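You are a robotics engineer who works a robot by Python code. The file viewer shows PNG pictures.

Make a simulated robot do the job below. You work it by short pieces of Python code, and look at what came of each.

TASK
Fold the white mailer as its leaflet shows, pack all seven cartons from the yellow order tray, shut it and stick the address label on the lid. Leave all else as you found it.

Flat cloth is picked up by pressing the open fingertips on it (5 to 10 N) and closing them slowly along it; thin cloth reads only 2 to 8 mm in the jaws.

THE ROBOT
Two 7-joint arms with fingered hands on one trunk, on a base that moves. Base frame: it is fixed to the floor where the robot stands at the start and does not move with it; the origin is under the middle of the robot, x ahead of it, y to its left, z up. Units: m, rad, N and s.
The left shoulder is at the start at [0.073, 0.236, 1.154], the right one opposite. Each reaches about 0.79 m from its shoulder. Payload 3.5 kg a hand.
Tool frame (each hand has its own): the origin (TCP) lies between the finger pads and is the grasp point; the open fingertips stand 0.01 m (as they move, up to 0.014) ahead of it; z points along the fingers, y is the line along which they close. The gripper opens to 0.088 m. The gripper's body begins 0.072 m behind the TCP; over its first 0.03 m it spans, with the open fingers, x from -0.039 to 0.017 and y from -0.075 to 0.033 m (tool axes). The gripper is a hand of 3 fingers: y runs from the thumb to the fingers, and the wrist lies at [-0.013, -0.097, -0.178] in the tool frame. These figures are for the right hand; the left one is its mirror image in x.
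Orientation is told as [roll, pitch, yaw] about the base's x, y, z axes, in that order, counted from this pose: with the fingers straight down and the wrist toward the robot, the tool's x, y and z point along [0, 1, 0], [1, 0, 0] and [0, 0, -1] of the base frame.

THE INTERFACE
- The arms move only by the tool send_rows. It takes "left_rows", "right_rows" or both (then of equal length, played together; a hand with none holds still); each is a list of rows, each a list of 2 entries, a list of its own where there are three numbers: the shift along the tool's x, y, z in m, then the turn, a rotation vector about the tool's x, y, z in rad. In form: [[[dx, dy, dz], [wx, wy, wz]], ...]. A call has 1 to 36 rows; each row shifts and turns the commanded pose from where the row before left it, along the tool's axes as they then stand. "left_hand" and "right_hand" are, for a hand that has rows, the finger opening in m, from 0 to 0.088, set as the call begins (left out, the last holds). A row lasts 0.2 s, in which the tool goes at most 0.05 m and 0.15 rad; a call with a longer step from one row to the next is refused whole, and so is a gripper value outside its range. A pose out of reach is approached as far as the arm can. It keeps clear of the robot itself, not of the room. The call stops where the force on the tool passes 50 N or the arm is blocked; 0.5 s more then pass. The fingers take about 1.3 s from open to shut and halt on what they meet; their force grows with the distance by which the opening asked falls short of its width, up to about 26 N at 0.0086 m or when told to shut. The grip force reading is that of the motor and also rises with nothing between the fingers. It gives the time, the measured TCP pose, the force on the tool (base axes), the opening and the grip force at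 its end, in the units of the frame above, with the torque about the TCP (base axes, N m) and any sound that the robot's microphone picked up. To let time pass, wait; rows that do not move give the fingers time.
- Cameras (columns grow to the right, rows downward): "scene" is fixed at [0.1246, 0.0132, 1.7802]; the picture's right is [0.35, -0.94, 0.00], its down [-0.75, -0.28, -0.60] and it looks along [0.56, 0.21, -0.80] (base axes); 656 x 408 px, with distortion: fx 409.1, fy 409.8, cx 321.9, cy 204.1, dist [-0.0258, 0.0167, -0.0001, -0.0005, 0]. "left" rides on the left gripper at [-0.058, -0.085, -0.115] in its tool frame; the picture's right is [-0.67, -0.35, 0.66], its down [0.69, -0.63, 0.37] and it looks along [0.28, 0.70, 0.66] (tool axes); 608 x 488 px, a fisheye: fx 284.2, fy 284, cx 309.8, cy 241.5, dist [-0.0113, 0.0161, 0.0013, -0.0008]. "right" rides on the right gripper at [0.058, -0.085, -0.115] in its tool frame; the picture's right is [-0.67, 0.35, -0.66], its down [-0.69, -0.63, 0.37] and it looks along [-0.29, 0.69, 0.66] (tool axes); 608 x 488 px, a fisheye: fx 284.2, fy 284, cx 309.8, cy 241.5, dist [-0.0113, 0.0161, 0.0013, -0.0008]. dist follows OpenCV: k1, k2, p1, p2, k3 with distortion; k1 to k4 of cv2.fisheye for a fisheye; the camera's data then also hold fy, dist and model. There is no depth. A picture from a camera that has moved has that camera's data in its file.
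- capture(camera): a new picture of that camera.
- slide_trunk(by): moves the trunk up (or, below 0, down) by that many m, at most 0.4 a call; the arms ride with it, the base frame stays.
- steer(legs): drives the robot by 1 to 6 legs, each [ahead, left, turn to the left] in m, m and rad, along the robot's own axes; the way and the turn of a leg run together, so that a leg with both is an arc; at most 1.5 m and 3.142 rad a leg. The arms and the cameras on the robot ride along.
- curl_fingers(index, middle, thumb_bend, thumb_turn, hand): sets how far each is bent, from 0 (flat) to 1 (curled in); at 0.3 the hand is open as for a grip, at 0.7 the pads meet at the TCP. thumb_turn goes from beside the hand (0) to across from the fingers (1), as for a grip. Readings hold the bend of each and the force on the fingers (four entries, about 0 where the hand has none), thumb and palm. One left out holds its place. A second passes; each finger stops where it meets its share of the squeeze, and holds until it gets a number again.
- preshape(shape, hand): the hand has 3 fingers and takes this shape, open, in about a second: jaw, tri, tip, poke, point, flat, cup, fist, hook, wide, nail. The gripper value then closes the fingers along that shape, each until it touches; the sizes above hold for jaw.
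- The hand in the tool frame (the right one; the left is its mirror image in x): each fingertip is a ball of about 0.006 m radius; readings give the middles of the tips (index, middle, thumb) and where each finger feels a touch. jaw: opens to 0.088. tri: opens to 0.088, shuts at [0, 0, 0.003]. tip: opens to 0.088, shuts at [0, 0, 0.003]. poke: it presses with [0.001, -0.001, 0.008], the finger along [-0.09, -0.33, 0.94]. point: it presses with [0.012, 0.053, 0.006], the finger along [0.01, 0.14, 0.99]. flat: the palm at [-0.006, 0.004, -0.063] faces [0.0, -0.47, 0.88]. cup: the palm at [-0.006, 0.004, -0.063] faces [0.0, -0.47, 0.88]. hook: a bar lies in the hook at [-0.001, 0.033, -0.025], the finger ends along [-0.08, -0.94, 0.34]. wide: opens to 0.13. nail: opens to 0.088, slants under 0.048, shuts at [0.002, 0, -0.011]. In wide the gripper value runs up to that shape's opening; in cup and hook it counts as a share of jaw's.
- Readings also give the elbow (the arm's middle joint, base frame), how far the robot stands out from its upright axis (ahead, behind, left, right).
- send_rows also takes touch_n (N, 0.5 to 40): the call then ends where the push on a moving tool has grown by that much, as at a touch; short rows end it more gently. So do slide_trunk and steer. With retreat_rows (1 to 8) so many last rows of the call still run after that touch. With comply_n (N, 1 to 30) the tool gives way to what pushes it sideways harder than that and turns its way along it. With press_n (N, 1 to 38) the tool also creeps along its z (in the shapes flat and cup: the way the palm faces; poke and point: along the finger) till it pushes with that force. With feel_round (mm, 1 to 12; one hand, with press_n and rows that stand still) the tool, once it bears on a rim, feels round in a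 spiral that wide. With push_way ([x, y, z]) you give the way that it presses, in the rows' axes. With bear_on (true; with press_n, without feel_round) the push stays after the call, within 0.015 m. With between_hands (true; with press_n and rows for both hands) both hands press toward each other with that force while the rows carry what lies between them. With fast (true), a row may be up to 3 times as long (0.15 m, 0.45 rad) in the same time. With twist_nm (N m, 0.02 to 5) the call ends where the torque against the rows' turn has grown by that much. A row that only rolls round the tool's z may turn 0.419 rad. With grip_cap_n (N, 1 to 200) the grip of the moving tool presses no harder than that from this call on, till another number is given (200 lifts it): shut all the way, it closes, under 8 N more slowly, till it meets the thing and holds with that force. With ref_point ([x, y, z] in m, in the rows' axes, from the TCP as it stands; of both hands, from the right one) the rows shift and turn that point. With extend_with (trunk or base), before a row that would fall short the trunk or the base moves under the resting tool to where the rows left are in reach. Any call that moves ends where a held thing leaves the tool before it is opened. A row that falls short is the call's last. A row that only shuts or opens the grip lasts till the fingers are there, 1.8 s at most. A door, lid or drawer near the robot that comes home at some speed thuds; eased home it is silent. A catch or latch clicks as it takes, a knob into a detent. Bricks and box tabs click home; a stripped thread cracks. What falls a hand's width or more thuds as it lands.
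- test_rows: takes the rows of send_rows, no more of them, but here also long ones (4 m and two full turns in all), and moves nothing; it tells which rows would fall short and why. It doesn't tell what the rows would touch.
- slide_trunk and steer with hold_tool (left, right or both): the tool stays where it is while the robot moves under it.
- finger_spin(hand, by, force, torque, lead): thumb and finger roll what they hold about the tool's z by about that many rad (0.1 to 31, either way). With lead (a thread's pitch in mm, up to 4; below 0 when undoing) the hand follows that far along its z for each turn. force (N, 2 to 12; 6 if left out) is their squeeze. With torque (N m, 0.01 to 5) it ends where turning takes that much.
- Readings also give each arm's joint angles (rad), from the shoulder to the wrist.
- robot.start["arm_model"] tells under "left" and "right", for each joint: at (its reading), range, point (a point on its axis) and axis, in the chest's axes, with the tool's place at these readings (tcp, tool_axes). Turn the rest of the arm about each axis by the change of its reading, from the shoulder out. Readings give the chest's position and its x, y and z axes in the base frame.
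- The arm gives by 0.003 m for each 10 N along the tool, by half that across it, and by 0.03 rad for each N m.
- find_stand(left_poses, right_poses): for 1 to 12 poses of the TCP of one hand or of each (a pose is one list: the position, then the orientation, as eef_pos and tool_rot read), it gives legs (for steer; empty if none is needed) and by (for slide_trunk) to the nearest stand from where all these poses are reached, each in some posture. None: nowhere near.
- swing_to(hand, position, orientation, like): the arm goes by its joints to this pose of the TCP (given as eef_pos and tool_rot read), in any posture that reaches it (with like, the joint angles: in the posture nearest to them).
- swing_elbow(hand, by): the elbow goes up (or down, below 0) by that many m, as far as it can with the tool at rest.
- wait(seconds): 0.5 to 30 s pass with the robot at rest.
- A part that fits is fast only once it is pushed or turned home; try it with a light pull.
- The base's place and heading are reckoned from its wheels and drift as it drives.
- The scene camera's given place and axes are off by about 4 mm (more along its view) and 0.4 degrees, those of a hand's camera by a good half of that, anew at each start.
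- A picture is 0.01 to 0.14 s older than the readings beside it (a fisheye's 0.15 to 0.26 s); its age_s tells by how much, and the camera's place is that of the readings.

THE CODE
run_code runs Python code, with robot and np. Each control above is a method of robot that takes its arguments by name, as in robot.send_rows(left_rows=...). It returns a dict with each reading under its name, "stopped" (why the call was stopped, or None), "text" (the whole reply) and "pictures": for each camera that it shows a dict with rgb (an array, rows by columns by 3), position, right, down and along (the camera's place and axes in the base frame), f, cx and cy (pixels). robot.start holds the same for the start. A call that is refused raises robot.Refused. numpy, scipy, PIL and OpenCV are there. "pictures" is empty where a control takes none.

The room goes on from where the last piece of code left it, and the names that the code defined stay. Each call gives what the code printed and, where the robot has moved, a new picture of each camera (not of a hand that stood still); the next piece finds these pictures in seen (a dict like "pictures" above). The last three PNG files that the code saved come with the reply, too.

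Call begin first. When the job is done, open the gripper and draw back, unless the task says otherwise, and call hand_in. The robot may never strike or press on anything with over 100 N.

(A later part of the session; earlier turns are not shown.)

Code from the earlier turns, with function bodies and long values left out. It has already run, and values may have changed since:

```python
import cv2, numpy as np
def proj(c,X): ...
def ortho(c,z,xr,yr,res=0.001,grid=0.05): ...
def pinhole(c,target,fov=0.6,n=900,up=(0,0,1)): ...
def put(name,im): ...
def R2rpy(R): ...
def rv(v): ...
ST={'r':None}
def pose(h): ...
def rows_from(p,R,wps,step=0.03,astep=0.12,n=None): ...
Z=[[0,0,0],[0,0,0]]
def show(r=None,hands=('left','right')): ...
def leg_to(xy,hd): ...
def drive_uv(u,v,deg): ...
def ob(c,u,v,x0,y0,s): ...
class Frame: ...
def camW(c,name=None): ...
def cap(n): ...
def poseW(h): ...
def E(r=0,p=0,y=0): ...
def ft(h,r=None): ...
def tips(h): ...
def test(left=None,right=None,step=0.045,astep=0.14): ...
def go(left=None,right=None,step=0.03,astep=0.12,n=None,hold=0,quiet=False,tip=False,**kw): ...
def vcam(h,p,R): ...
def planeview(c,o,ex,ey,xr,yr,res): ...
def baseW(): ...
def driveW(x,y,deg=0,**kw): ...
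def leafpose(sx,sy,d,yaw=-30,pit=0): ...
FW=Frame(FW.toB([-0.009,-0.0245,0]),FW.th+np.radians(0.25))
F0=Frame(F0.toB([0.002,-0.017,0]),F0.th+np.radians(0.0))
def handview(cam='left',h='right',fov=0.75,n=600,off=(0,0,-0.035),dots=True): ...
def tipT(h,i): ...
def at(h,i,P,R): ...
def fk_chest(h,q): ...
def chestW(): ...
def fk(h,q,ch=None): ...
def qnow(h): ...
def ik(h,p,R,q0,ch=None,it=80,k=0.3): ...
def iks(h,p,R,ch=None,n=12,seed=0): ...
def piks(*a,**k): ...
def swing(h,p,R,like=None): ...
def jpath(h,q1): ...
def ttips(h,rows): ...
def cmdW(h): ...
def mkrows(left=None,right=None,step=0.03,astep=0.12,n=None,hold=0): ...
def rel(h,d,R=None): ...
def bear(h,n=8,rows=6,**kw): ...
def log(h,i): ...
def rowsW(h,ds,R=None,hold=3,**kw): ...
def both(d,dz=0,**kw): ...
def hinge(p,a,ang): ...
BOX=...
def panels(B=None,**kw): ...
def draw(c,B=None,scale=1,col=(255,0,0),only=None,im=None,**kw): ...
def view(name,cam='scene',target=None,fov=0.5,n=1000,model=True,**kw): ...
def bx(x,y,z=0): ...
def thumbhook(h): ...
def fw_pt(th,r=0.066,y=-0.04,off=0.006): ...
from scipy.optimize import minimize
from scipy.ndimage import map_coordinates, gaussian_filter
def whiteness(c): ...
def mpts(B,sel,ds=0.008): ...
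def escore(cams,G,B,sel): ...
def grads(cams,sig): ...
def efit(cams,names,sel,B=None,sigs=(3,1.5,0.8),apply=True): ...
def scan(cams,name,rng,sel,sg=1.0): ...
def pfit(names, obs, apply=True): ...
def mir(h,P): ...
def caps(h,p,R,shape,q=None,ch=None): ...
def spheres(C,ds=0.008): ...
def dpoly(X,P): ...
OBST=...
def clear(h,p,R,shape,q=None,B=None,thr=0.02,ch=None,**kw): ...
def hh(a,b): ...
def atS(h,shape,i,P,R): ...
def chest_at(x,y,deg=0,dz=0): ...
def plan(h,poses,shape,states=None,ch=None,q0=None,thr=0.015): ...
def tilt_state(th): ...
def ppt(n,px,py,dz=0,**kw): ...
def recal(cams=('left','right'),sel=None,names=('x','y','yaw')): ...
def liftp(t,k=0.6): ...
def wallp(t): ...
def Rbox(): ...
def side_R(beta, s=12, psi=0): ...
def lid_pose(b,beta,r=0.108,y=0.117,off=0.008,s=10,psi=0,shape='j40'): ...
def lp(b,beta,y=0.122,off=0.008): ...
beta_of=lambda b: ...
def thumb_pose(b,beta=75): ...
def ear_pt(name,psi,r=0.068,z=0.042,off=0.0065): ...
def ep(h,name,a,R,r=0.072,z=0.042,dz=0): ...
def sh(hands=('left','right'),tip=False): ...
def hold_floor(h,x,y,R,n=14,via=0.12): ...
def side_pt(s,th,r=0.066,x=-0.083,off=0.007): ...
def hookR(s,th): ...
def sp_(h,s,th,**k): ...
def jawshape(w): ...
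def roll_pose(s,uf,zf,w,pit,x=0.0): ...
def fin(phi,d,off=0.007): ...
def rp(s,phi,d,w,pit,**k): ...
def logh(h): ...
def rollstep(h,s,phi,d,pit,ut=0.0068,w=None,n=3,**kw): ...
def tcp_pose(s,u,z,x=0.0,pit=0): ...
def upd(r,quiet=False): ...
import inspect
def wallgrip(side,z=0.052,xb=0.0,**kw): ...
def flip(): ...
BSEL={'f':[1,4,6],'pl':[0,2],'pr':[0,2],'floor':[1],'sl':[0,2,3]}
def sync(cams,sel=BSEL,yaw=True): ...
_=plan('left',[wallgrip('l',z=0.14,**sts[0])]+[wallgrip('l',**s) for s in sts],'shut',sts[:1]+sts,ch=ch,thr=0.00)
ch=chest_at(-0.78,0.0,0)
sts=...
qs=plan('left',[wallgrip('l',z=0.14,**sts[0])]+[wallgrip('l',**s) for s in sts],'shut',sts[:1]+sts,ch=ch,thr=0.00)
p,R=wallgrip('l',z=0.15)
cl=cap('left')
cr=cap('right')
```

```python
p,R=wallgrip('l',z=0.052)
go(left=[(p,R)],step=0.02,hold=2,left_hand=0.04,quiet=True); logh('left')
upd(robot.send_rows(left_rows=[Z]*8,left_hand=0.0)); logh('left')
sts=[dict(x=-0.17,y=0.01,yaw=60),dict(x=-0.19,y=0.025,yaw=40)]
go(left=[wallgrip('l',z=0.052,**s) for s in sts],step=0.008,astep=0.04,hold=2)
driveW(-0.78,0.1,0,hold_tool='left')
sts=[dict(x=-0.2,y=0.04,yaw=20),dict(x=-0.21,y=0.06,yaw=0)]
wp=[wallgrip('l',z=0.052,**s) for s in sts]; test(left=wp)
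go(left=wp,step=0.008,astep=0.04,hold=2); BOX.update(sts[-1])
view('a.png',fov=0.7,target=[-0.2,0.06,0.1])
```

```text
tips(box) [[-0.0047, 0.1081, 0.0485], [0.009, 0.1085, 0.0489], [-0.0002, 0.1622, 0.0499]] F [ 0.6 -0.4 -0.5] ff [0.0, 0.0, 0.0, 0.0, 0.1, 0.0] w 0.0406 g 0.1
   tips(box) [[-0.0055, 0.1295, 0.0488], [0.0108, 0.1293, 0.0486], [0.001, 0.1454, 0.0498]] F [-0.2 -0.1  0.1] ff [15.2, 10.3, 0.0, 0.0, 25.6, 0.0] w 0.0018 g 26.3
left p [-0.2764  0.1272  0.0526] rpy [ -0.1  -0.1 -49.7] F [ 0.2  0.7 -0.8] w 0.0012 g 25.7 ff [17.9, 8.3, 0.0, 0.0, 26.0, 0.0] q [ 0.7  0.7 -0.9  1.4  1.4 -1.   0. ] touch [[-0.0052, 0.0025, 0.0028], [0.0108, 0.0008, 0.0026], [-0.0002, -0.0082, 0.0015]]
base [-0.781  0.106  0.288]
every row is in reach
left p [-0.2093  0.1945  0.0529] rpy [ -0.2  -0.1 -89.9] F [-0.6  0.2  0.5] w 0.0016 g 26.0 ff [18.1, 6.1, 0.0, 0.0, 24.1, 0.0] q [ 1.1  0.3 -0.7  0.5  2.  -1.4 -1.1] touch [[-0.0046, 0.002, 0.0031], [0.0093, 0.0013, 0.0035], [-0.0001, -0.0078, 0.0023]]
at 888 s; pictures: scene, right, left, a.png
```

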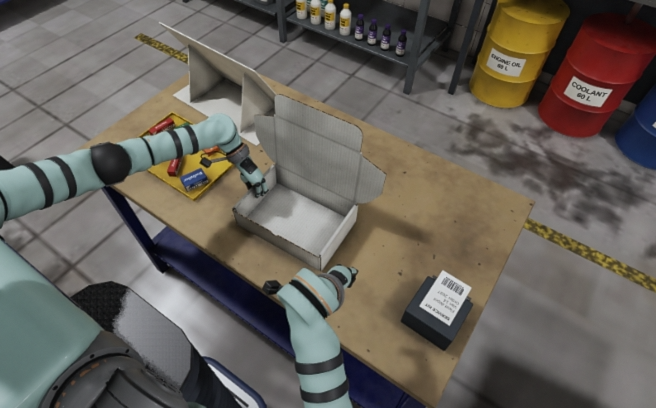

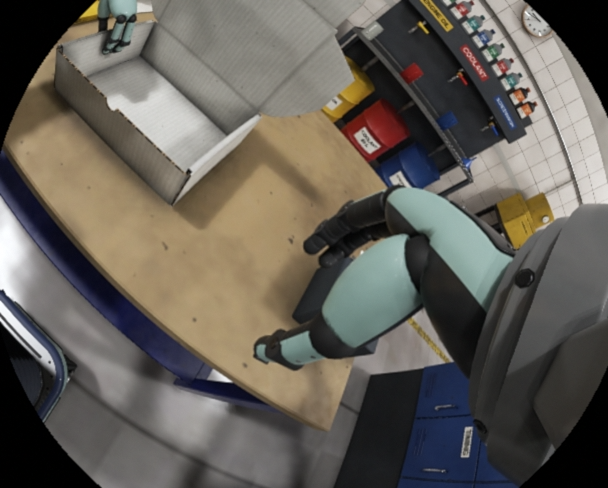

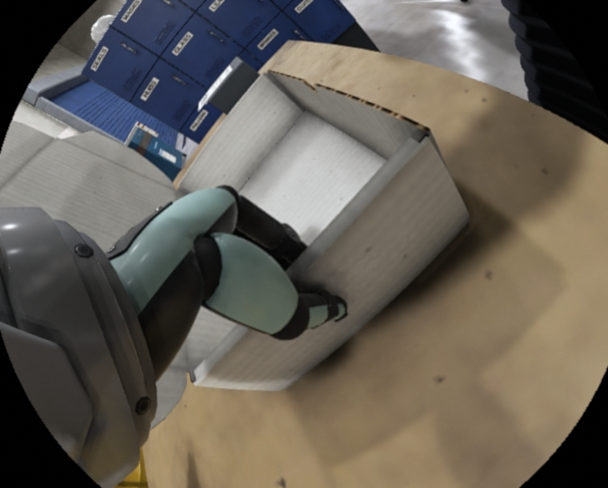

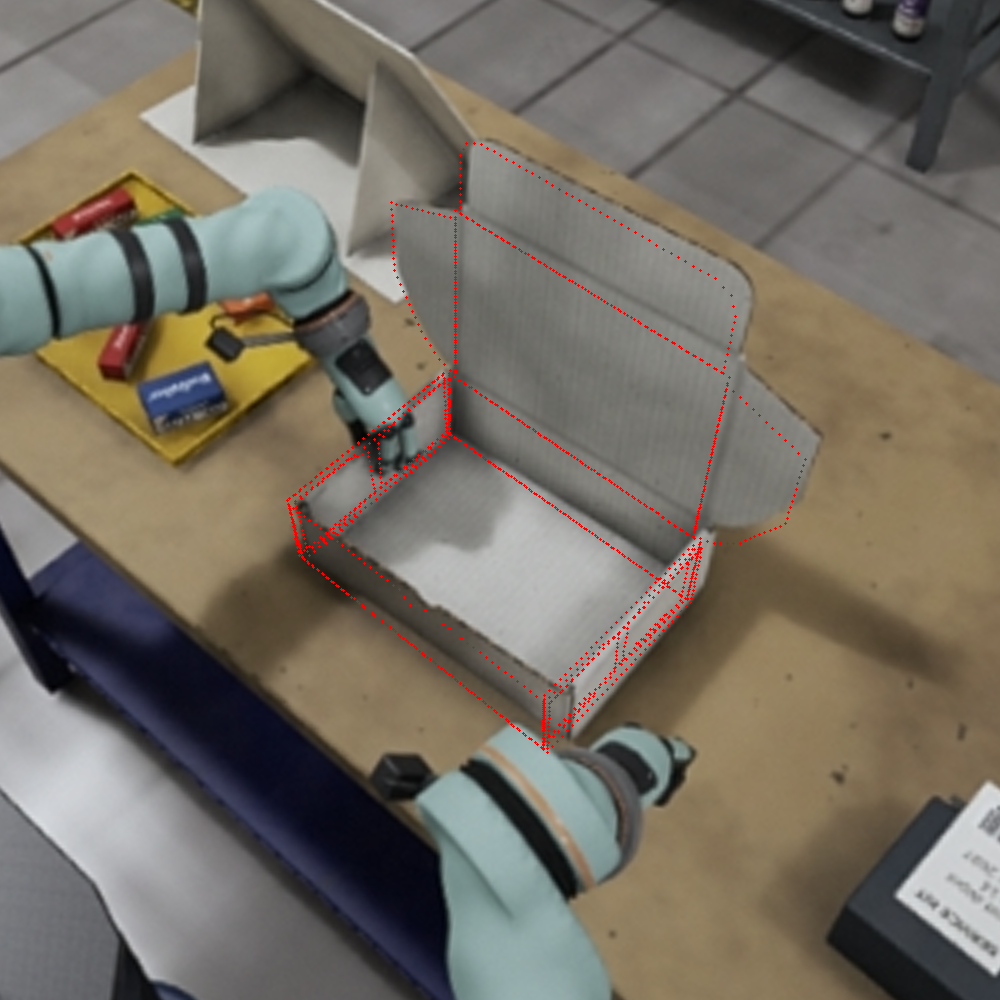

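```python
upd(robot.send_rows(left_rows=[Z]*6,left_hand=0.012)); upd(robot.send_rows(left_rows=[Z]*5,left_hand=0.04))
rowsW('left',[[0,0,0.02]]*5)
go(left=[(np.array([-0.29,0.3,0.17]),E(0,0,-45))],quiet=True)
cs=cap('scene'); cl=cap('left'); cr=cap('right')
BOX.update(x=-0.2,y=0.06,yaw=3)
FULL={**BSEL,'tuck':[0,1,2,3,4,5,6],'dl':[0,1,2,3,4],'dr':[0,1,2,3,4]}
efit([cs],['x','y','yaw','b'],FULL)
view('a.png',cs,fov=0.6,target=[-0.2,0.06,0.1])
driveW(-0.76,0.3,0)
TV=[]
for p,R in [([-0.2,0.62,0.16],E(0,0,-30)),([-0.22,0.72,0.15],E(0,0,-60))]:
    print(plan('left',[(np.array(p),R)],'jaw',thr=0.05))
```

```text
{'x': -0.2, 'y': 0.0538, 'yaw': 3.2661, 'b': 87.3851} score 3.49
base [-0.76   0.309 -0.056]
left 0 q [ 0.8  1.  -0.6  1.5  1.6 -1.1  0.2] err 0.000 m 1.06 {}
[array([ 0.755 ,  1.0363, -0.6461,  1.4571,  1.603 , -1.1296,  0.1776])]
left 0 q [ 0.7  0.9 -0.2  1.   2.  -1.8 -0.7] err 0.000 m 0.89 {}
[array([ 0.7279,  0.8562, -0.1513,  0.9531,  1.9685, -1.7654, -0.6526])]
at 898 s; pictures: scene, right, left, a.png
```

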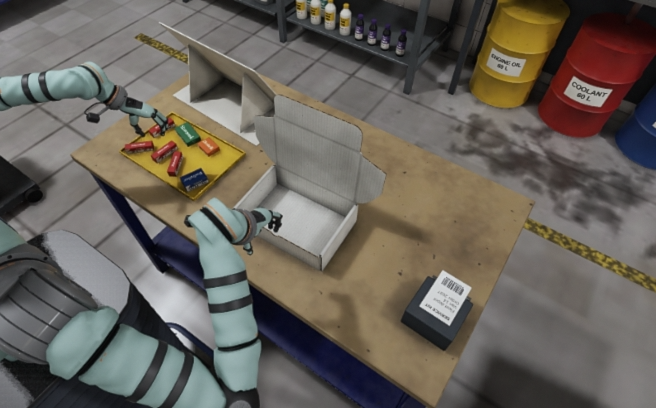

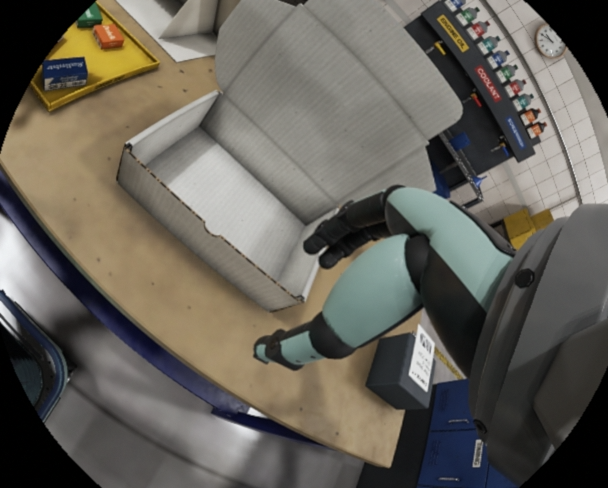

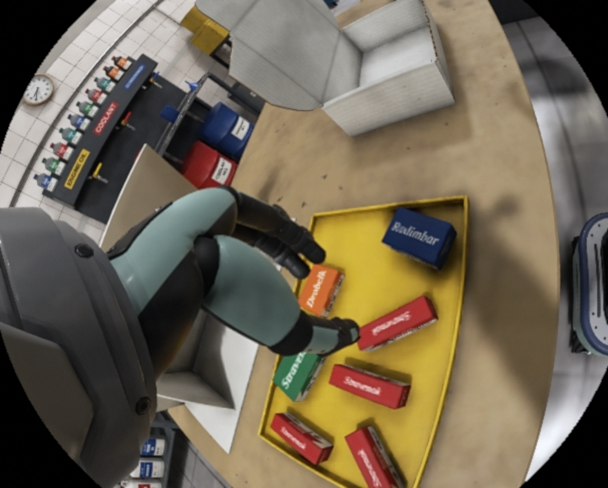

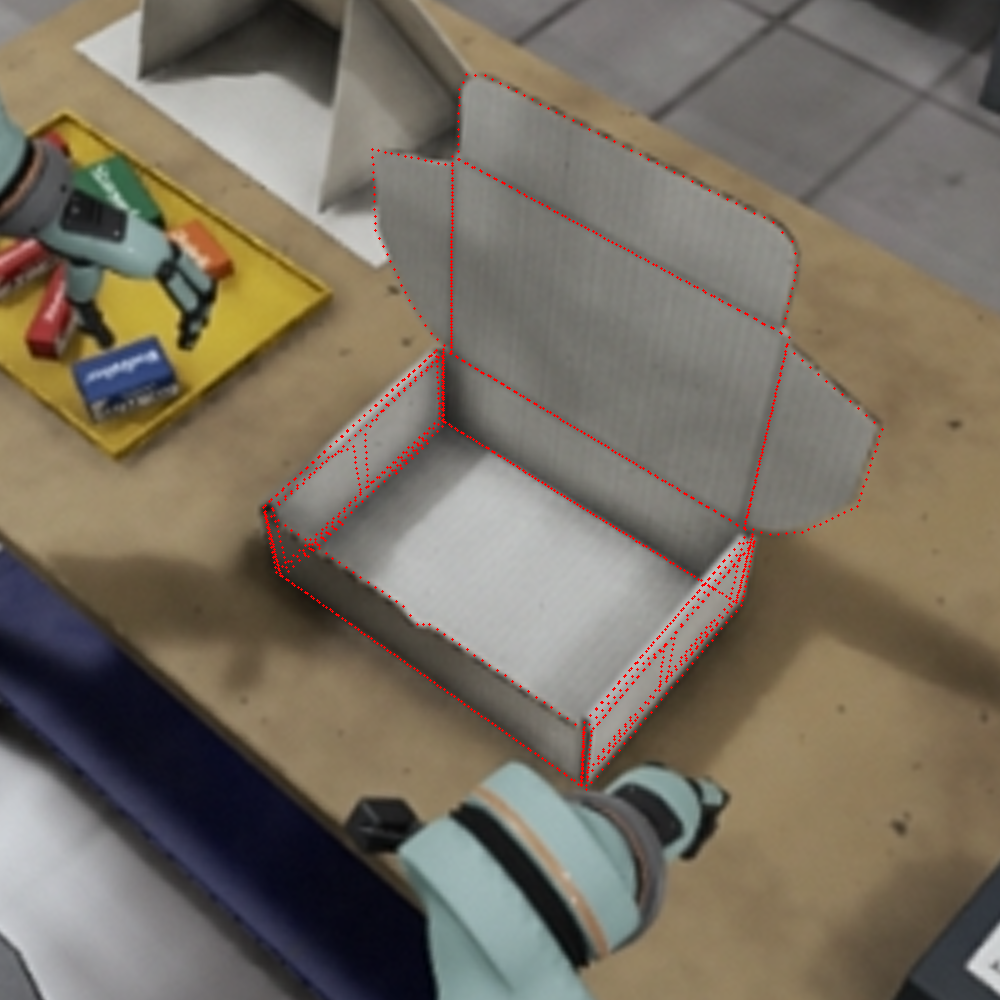

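```python
sync([cap('right')],yaw=False)
TV=[cap('left')]
for p,R in [([-0.17,0.64,0.15],E(0,0,-40)),([-0.2,0.73,0.14],E(0,0,-65))]:
    go(left=[(np.array(p),R)],hold=4,quiet=True); TV.append(cap('left'))
TV.append(cap('scene'))
put('a.png',np.hstack([ortho(c,0.035,(-0.33,-0.07),(0.32,0.69),0.0004) for c in TV[:2]]))
put('b.png',np.hstack([ortho(c,0.035,(-0.33,-0.07),(0.32,0.69),0.0004) for c in TV[2:]]))
print([c['position'] for c in TV])
```

```text
{'x': -0.1944, 'y': 0.0609, 'yaw': 2.8231} score 3.3
[array([-0.3742,  0.5134,  0.2838]), array([-0.2731,  0.6515,  0.2642]), array([-0.2883,  0.7819,  0.2535]), array([-0.6865, -0.3736,  0.9602])]
at 903 s; pictures: scene, left, a.png, b.png
```

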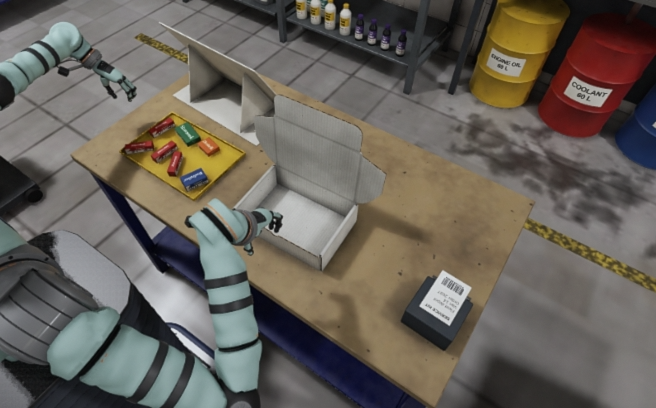

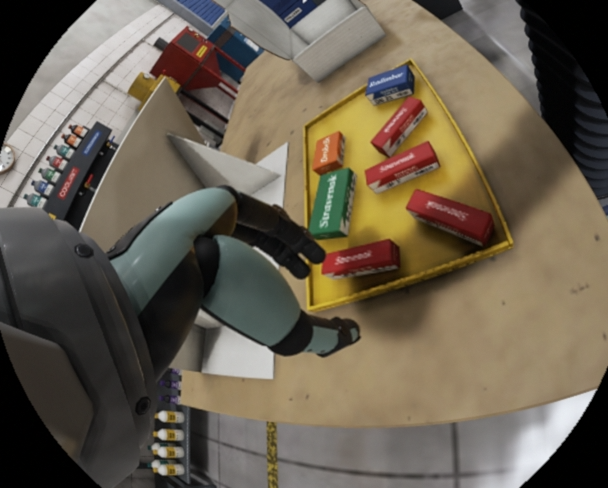

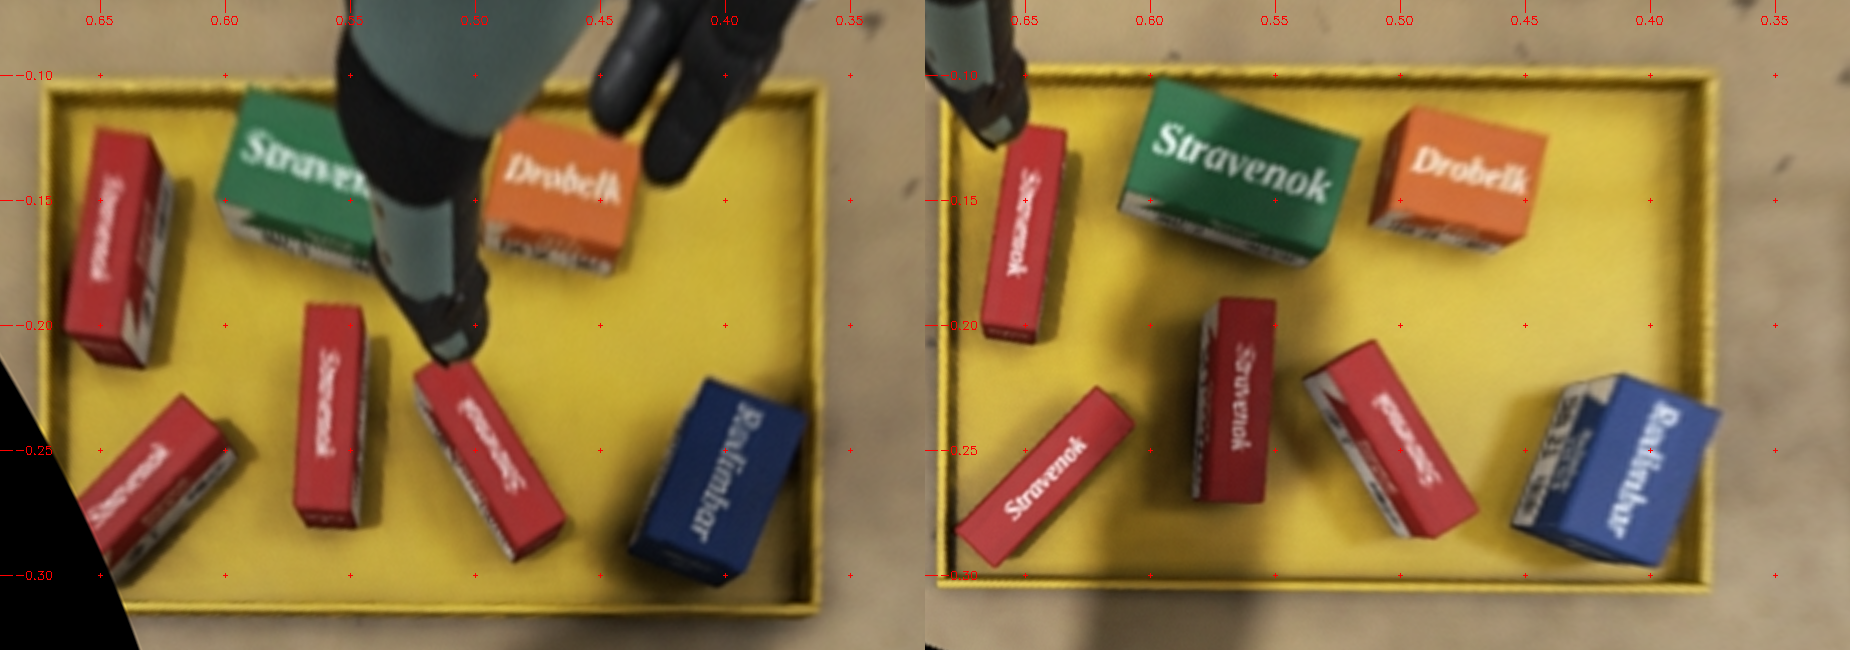

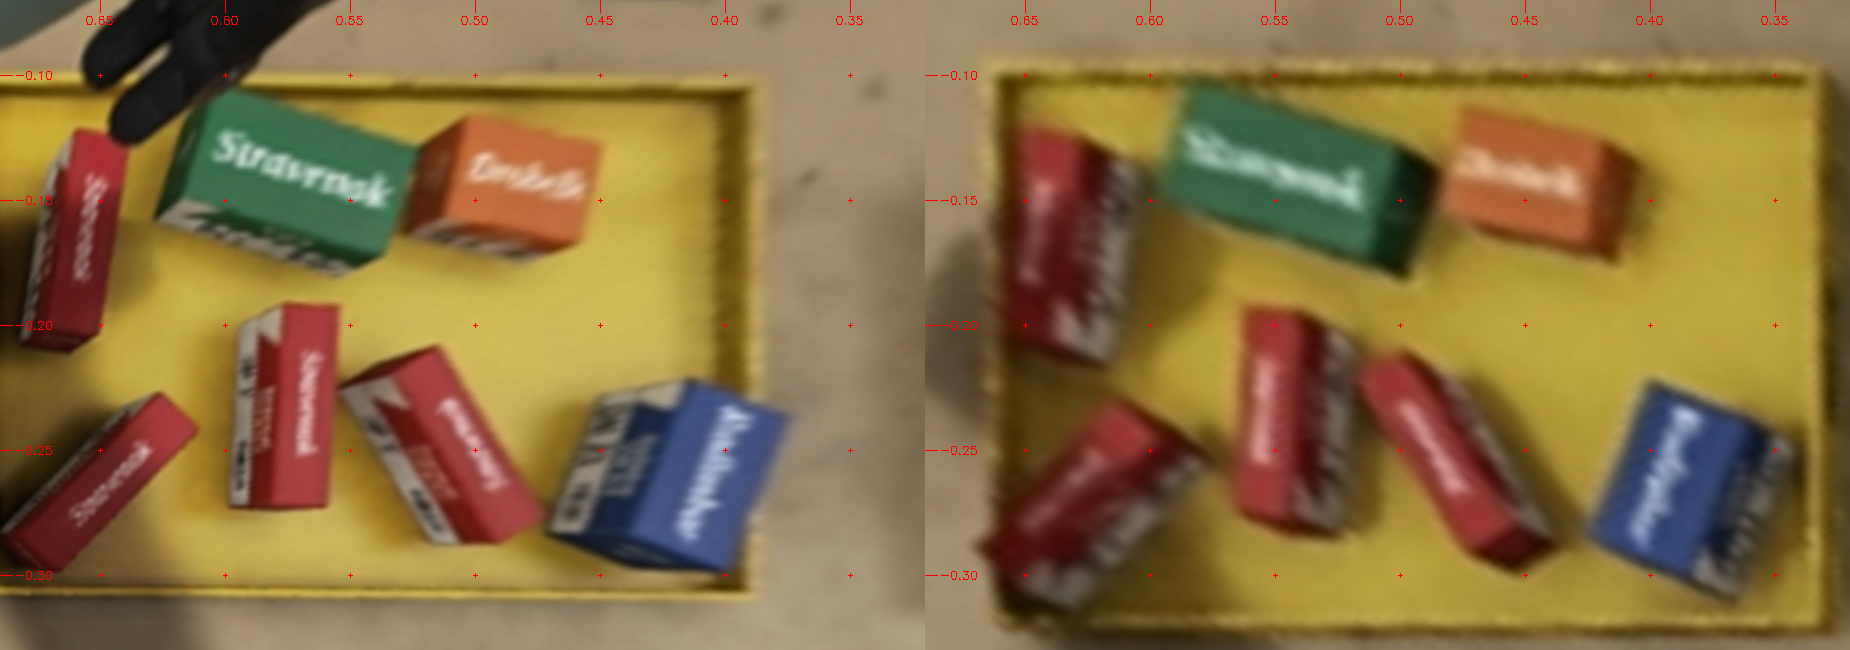

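```python
def o2w(u,v): return np.array([-0.07-v*0.0004,0.69-(u-925)*0.0004])
init={'A':[(1012,124),(1067,129),(1040,335),(983,328)],'B':[(1097,386),(1134,423),(997,567),(957,528)],'C':[(1219,297),(1276,298),(1264,502),(1203,500)],
'D':[(1325,367),(1374,340),(1478,510),(1432,538)],'G':[(1159,78),(1361,141),(1325,252),(1124,190)],'O':[(1416,107),(1548,136),(1527,236),(1394,205)],'U':[(1622,373),(1721,410),(1658,566),(1560,530)]}
CT={}
for k,c in init.items():
    Q=np.array([o2w(*p) for p in c]); e1=(Q[1]-Q[0]+Q[2]-Q[3])/2; e2=(Q[3]-Q[0]+Q[2]-Q[1])/2
    if np.linalg.norm(e1)<np.linalg.norm(e2): e1,e2=e2,e1
    CT[k]=np.array([*Q.mean(0),(np.degrees(np.arctan2(e1[1],e1[0]))+90)%180-90,np.linalg.norm(e1),np.linalg.norm(e2),0.035,0.003])
def cub(v):
    x,y,a,L,W,H,z0=v; Rz=rv([0,0,np.radians(a)])
    return np.array([[sx*L/2,sy*W/2,z] for z in (z0,H) for sx,sy in ((-1,-1),(1,-1),(1,1),(-1,1))])@Rz.T+[x,y,0]
def cedges(v,c):
    P=cub(v); Ed=[(4+i,4+(i+1)%4) for i in range(4)]; ctr=P.mean(0)
    for i in range(4):
        j=(i+1)%4; m=(P[i]+P[j])/2; n=m-ctr; n[2]=0
        if n@(c['position']-m)>0: Ed+=[(i,j),(i,4+i),(j,4+j)]
    return P,list(set(Ed))
def cgr(c,sg):
    f=cv2.cvtColor(c['rgb'],cv2.COLOR_RGB2LAB).astype(float)*[0.5,1,1]
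    return [(gaussian_filter(f[...,i],sg,order=(0,1))*sg,gaussian_filter(f[...,i],sg,order=(1,0))*sg) for i in range(3)]
def cscore(v,cams,G):
    s=0
    for c,g in zip(cams,G):
        P,Ed=cedges(v,c); t=np.linspace(0.1,0.9,8)[:,None]
        A=np.vstack([P[a]+(P[b]-P[a])*t for a,b in Ed]); D=np.vstack([np.tile(P[b]-P[a],(8,1)) for a,b in Ed])
        u=proj(c,A); d=proj(c,A+0.02*D)-u; d/=np.linalg.norm(d,axis=1)[:,None]+1e-9; co=[u[:,1],u[:,0]]
        m=sum((map_coordinates(gx,co,order=1)*d[:,1]-map_coordinates(gy,co,order=1)*d[:,0])**2 for gx,gy in g)
        s+=(m**0.25).mean()
    return s
def cfit(k,cams,idx=(0,1,2,3,4,5),sigs=(2,1),Gs=None):
    v=CT[k].copy(); sc=np.array([.002,.002,2,.002,.002,.003,.002])[list(idx)]
    for sg in sigs:
        G=Gs[sg] if Gs else [cgr(c,sg) for c in cams]
        def f(x):
            w=v.copy(); w[list(idx)]=x*sc; return -cscore(w,cams,G)
        x0=v[list(idx)]/sc; r=minimize(f,x0,method='Nelder-Mead',options=dict(initial_simplex=np.vstack([x0,x0+np.eye(len(x0))*sg/2]),xatol=0.03,fatol=1e-3,maxfev=300)); v[list(idx)]=r.x*sc
    CT[k]=v; print(k,v.round(4),round(-r.fun,2))
def cdraw(c,ks=None,im=None):
    im=c['rgb'].copy() if im is None else im
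    for k in ks or CT:
        P,Ed=cedges(CT[k],c)
        for a,b in Ed:
            for u in proj(c,P[a]+(P[b]-P[a])*np.linspace(0,1,14)[:,None]): cv2.circle(im,(int(round(u[0])),int(round(u[1]))),1,(0,255,255),-1)
    return im
Gs={sg:[cgr(c,sg) for c in TV[:3]] for sg in (2,1)}
for k in CT: cfit(k,TV[:3],Gs=Gs)
put('a.png',np.hstack([cdraw(pinhole(c,[-0.2,0.53,0.02],1.05,900,up=(1,0,0))) for c in TV[1:3]]))
```

```text
A [-0.1568  0.6506 -8.8178  0.0832  0.0234  0.0275  0.003 ] 9.67
B [ -0.2607   0.6417 -44.1472   0.084    0.0237   0.028    0.003 ] 7.78
C [-0.229   0.5601 -2.8766  0.0844  0.0231  0.0277  0.003 ] 9.17
D [-0.2442  0.4934 30.1366  0.0844  0.023   0.0268  0.003 ] 9.7
G [-0.1281  0.5583 72.6457  0.0904  0.0489  0.0226  0.003 ] 7.91
O [-0.1309  0.4617 78.5103  0.0589  0.0436  0.0216  0.003 ] 9.21
U [ -0.2575   0.3973 -22.3438   0.0692   0.0444   0.029    0.003 ] 9.81
at 903 s; pictures: a.png
```

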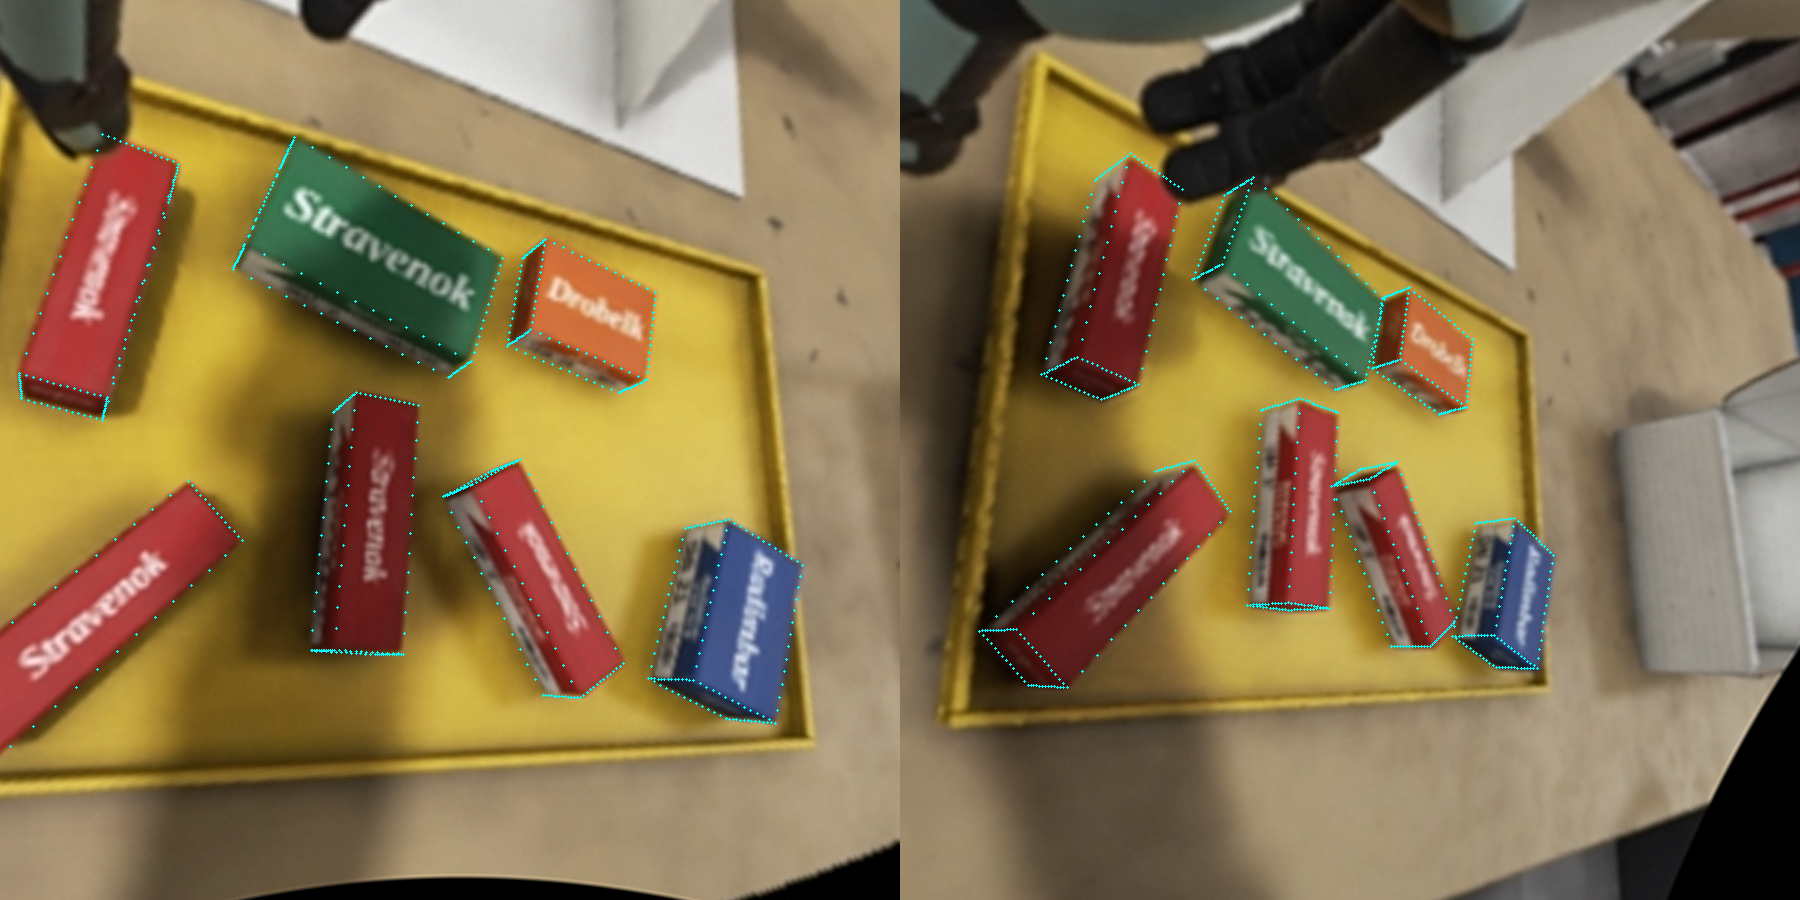

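```python
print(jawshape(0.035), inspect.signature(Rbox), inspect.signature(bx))
LAY={'U':(-0.033,-0.04,0,0),'O':(-0.033,0.04,0,0),'G':(0.041,-0.076,-90,12),'D':(0.041,-0.025,-90,12),'C':(0.041,0.012,-90,12),'A':(0.041,0.049,-90,12),'B':(0.041,0.086,-90,12)}
PSI={'B':1}
def pickpose(k,dz=0):
    x,y,a,L,W,H,z0=CT[k]; psi=a-90+180*PSI.get(k,0)
    R=E(LAY[k][3],0,psi); return (np.array([x,y,(H+z0)/2+0.001+dz])-R@[0,0,0.003],R)
def placepose(k,dz=0):
    xb,yb,psi,phi=LAY[k]; H,z0=CT[k][5:7]; R=E(phi,0,psi+BOX['yaw'])
    return (bx(xb,yb,(H-z0)/2+0.001+0.0025+dz)-R@[0,0,0.003],R)
def jw(k,extra=0.008):
    n=jawshape(CT[k][4]+extra); return n
for base,dz in (((-0.68,0.2),0),((-0.68,0.2),-0.07)):
    ch=chest_at(*base,0,dz); print('---',base,dz)
    for k in LAY:
        for nm,f in (('pick',pickpose),('place',placepose)):
            p,R=f(k); q,e,m=ik('left',p,R,np.array([0.7,0.7,-0.6,1.3,1.5,-1.2,0]),ch)
            print(k,nm,q.round(1),'e %.3f m %.2f'%(e,m),{a:b for a,b in clear('left',p,R,jw(k),q,thr=0.015,ch=ch).items() if a.split('-')[1] not in('floor','table','efl','ebl','efr','ebr','sl','sr')})
```

```text
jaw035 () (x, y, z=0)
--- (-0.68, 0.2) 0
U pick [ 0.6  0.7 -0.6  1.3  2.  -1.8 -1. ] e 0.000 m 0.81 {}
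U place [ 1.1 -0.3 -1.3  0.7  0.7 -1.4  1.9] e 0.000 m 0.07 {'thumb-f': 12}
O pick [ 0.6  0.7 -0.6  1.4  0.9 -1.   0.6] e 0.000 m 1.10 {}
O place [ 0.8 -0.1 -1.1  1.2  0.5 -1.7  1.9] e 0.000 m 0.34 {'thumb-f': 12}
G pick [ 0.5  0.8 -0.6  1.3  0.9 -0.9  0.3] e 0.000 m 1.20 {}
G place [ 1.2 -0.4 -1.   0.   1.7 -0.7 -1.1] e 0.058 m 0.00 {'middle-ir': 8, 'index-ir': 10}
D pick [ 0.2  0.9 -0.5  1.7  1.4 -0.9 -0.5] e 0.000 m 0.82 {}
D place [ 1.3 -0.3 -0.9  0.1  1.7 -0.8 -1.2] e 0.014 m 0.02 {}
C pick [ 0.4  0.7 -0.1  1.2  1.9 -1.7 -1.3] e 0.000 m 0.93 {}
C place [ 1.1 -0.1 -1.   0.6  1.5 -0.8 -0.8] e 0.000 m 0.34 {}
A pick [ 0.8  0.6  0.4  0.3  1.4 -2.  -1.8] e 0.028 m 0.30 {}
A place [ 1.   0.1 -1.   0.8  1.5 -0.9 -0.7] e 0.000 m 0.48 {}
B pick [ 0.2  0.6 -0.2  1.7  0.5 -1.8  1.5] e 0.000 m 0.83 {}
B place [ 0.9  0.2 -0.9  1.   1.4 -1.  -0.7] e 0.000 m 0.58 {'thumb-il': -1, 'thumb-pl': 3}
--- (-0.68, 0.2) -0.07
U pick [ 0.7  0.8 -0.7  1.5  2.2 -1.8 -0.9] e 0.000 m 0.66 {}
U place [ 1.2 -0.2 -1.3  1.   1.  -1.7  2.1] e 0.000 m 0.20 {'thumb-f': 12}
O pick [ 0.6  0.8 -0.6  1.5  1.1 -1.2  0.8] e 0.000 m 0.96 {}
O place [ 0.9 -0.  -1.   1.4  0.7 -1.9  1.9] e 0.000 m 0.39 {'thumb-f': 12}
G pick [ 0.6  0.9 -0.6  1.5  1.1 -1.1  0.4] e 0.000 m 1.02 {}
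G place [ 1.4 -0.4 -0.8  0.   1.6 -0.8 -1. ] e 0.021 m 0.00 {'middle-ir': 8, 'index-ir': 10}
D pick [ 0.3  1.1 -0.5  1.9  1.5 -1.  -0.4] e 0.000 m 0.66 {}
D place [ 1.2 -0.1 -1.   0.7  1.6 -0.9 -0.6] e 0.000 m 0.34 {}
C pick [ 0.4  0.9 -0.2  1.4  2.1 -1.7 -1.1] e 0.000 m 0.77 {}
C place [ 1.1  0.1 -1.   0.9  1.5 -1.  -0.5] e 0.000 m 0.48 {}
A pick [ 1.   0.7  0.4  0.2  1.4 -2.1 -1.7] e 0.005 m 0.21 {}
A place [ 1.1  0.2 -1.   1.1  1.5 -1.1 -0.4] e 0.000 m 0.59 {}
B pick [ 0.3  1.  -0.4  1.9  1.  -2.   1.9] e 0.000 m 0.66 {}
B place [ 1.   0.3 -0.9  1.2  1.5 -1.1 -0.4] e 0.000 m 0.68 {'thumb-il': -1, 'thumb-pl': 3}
at 903 s; pictures: none, as the robot has not moved
```

```python
LAY={'U':(-0.033,-0.048,0,0),'G':(-0.033,0.039,0,0),'O':(0.041,-0.081,-90,12),'D':(0.042,-0.035,-90,12),'C':(0.042,0.004,-90,12),'A':(0.042,0.043,-90,12),'B':(0.042,0.082,-90,12)}
def pickpose(k,dz=0):
    x,y,a,L,W,H,z0=CT[k]; psi=a-90+180*PSI.get(k,0)
    R=E(LAY[k][3],0,psi); return (np.array([x,y,H-0.0095+dz])-R@[0,0,0.003],R)
def placepose(k,dz=0):
    xb,yb,psi,phi=LAY[k]; H,z0=CT[k][5:7]; R=E(phi,0,psi+BOX['yaw'])
    return (bx(xb,yb,H-0.0095+dz)-R@[0,0,0.003],R)
def hover(k,file='a.png'):
    go(left=[pickpose(k,0.12),pickpose(k,0.06)],hold=3,left_hand=round(CT[k][4]+0.012,4),quiet=True)
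    c=cap('left'); v0=CT[k].copy(); cfit(k,[c],idx=(0,1,2),sigs=(3,1.5)); print('shift',(CT[k]-v0)[:3].round(4))
    im=cdraw(pinhole(c,[*CT[k][:2],0.02],0.9,700,up=(1,0,0)),[k])
    if file: put(file,im)
    return im
go(left=[(np.array([-0.27,0.6,0.16]),E(0,0,-80))],quiet=True)
driveW(-0.72,0.26,0)
hover('U'); sh()
```

```text
base [-0.723  0.253  0.116]
U [ -0.2606   0.3984 -20.5857   0.0692   0.0444   0.029    0.003 ] 2.95
shift [-0.0031  0.001   1.7581]
left p [-0.2559  0.3985  0.0826] rpy [  -0.1   -0.2 -112.4] F [-0.4 -0.1  0.3] w 0.0544 g 0.0 ff [0.0, 0.0, 0.0, 0.0, 0.0, 0.0] q [ 0.8  0.6 -0.8  1.3  2.2 -1.7 -0.9] touch None
right p [-0.3418 -0.0456  0.2212] rpy [-0.   0.2 -0.9] F [-0.5  0.2 -0.3] w 0.0598 g 0.1 ff [0.1, 0.0, 0.0, 0.1, 0.0, 0.0] q [ 0.2  0.9  0.   2.4  1.4 -2.1  1.4] touch None
at 908 s; pictures: scene, right, left, a.png
```

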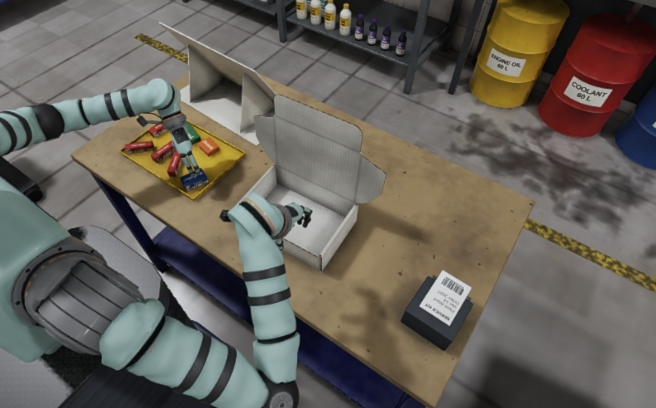

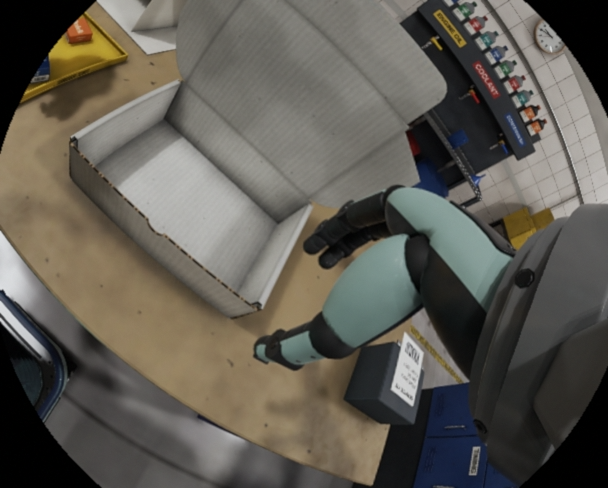

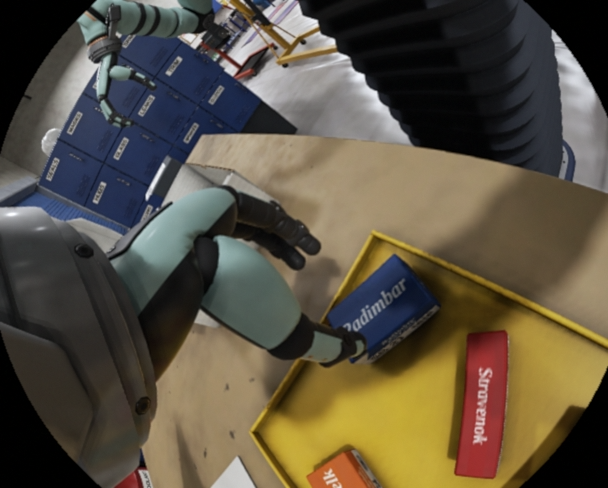

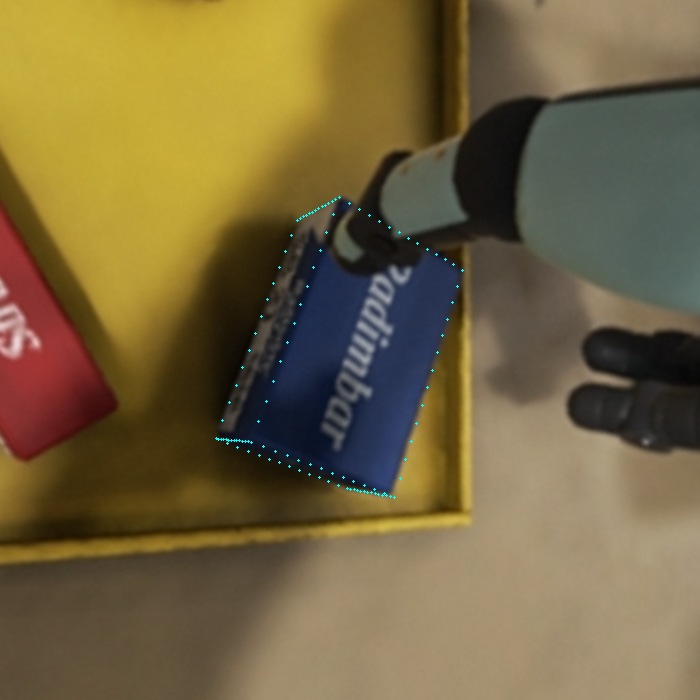

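```python
def pick(k):
    go(left=[pickpose(k,0.03)],hold=1,quiet=True)
    r=go(left=[pickpose(k,0.0)],step=0.005,touch_n=4,quiet=True)
    if r.get('stopped'): sh(['left'],True); return False
    upd(robot.send_rows(left_rows=[Z]*6,left_hand=0.0,grip_cap_n=10)); sh(['left'])
    rowsW('left',[[0,0,0.005]]*2+[[0,0,0.02]]*6,hold=4); sh(['left']); print('mean F',ST['r'].get('left_mean force'))
    return abs(ST['r']['left_gripper_width']-CT[k][4])<0.006
print(pick('U'))
```

```text
left p [-0.2613  0.3994  0.0234] rpy [  -0.2   -0.3 -110.8] F [-0.5 -0.   0.8] w 0.0386 g 10.0 ff [5.9, 3.5, 0.0, 0.0, 9.4, 0.0] q [ 0.8  0.6 -0.8  1.2  2.  -1.6 -1. ] touch [[-0.0052, 0.0219, 0.0043], [0.0088, 0.022, 0.0034], [0.0007, -0.0229, 0.0026]]
left p [-0.2609  0.3985  0.1525] rpy [  -0.1    0.  -110.7] F [ 0.3  1.5 -0.1] w 0.0385 g 9.8 ff [6.1, 3.4, 0.0, 0.0, 9.4, 0.0] q [ 0.9  0.8 -0.8  1.5  2.3 -1.8 -0.7] touch [[-0.0049, 0.0214, 0.0044], [0.0089, 0.0226, 0.0029], [0.0002, -0.0235, 0.0027]]
mean F [-0.04, 0.06, -0.02]
True
at 915 s; pictures: scene, left
```

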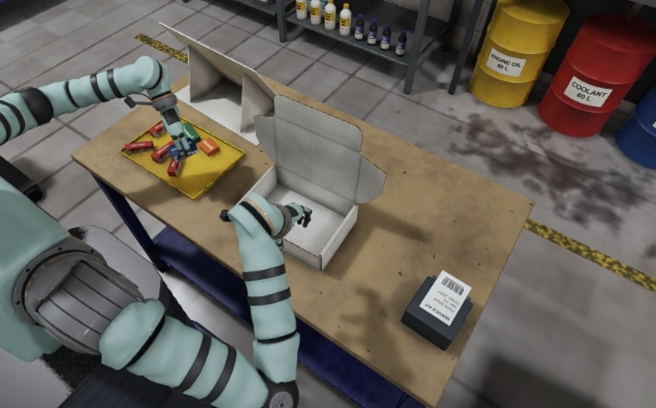

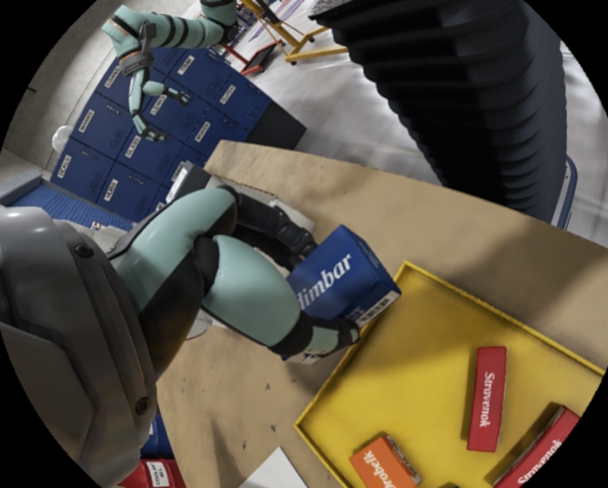

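```python
def tobox(k,stand=(-0.72,-0.04),file='a.png'):
    b=baseW(); p,R=placepose(k,0.12)
    dy=b[1]-stand[1]; dx=b[0]-stand[0]
    pm=np.array([-0.26+dx,p[1]+dy,0.16])
    go(left=[(pm,R)],quiet=True)
    driveW(*stand,0)
    go(left=[(p,R)],hold=3,quiet=True)
    cl=cap('left'); cr=cap('right')
    efit([cl,cr],['x','y','yaw'],BSEL,sigs=(2,1))
    cl=cap('left')
    im=np.hstack([draw(cl,scale=1.5),draw(cr,scale=1.5)])
    if file: put(file,im)
tobox('U'); sh()
```

```text
base [-0.718 -0.042 -0.113]
{'x': -0.2005, 'y': 0.0519, 'yaw': 2.2655} score 4.21
left p [-0.23    0.0032  0.1435] rpy [0.1 0.1 3. ] F [ 0.6  0.2 -0.2] w 0.0382 g 10.2 ff [6.8, 3.2, 0.0, 0.1, 10.0, 0.0] q [ 0.9  0.4 -0.9  1.8  1.  -2.   1.8] touch [[-0.0037, 0.021, 0.0033], [0.0088, 0.0212, 0.0028], [-0.0003, -0.0232, 0.0035]]
right p [-0.3398 -0.3432  0.2199] rpy [-0.1  0.2 -1.1] F [-0.7 -0.4 -0.1] w 0.0598 g 0.1 ff [0.0, 0.0, 0.0, 0.0, 0.0, 0.0] q [ 0.2  0.9  0.   2.4  1.4 -2.1  1.4] touch None
at 923 s; pictures: scene, right, left, a.png
```

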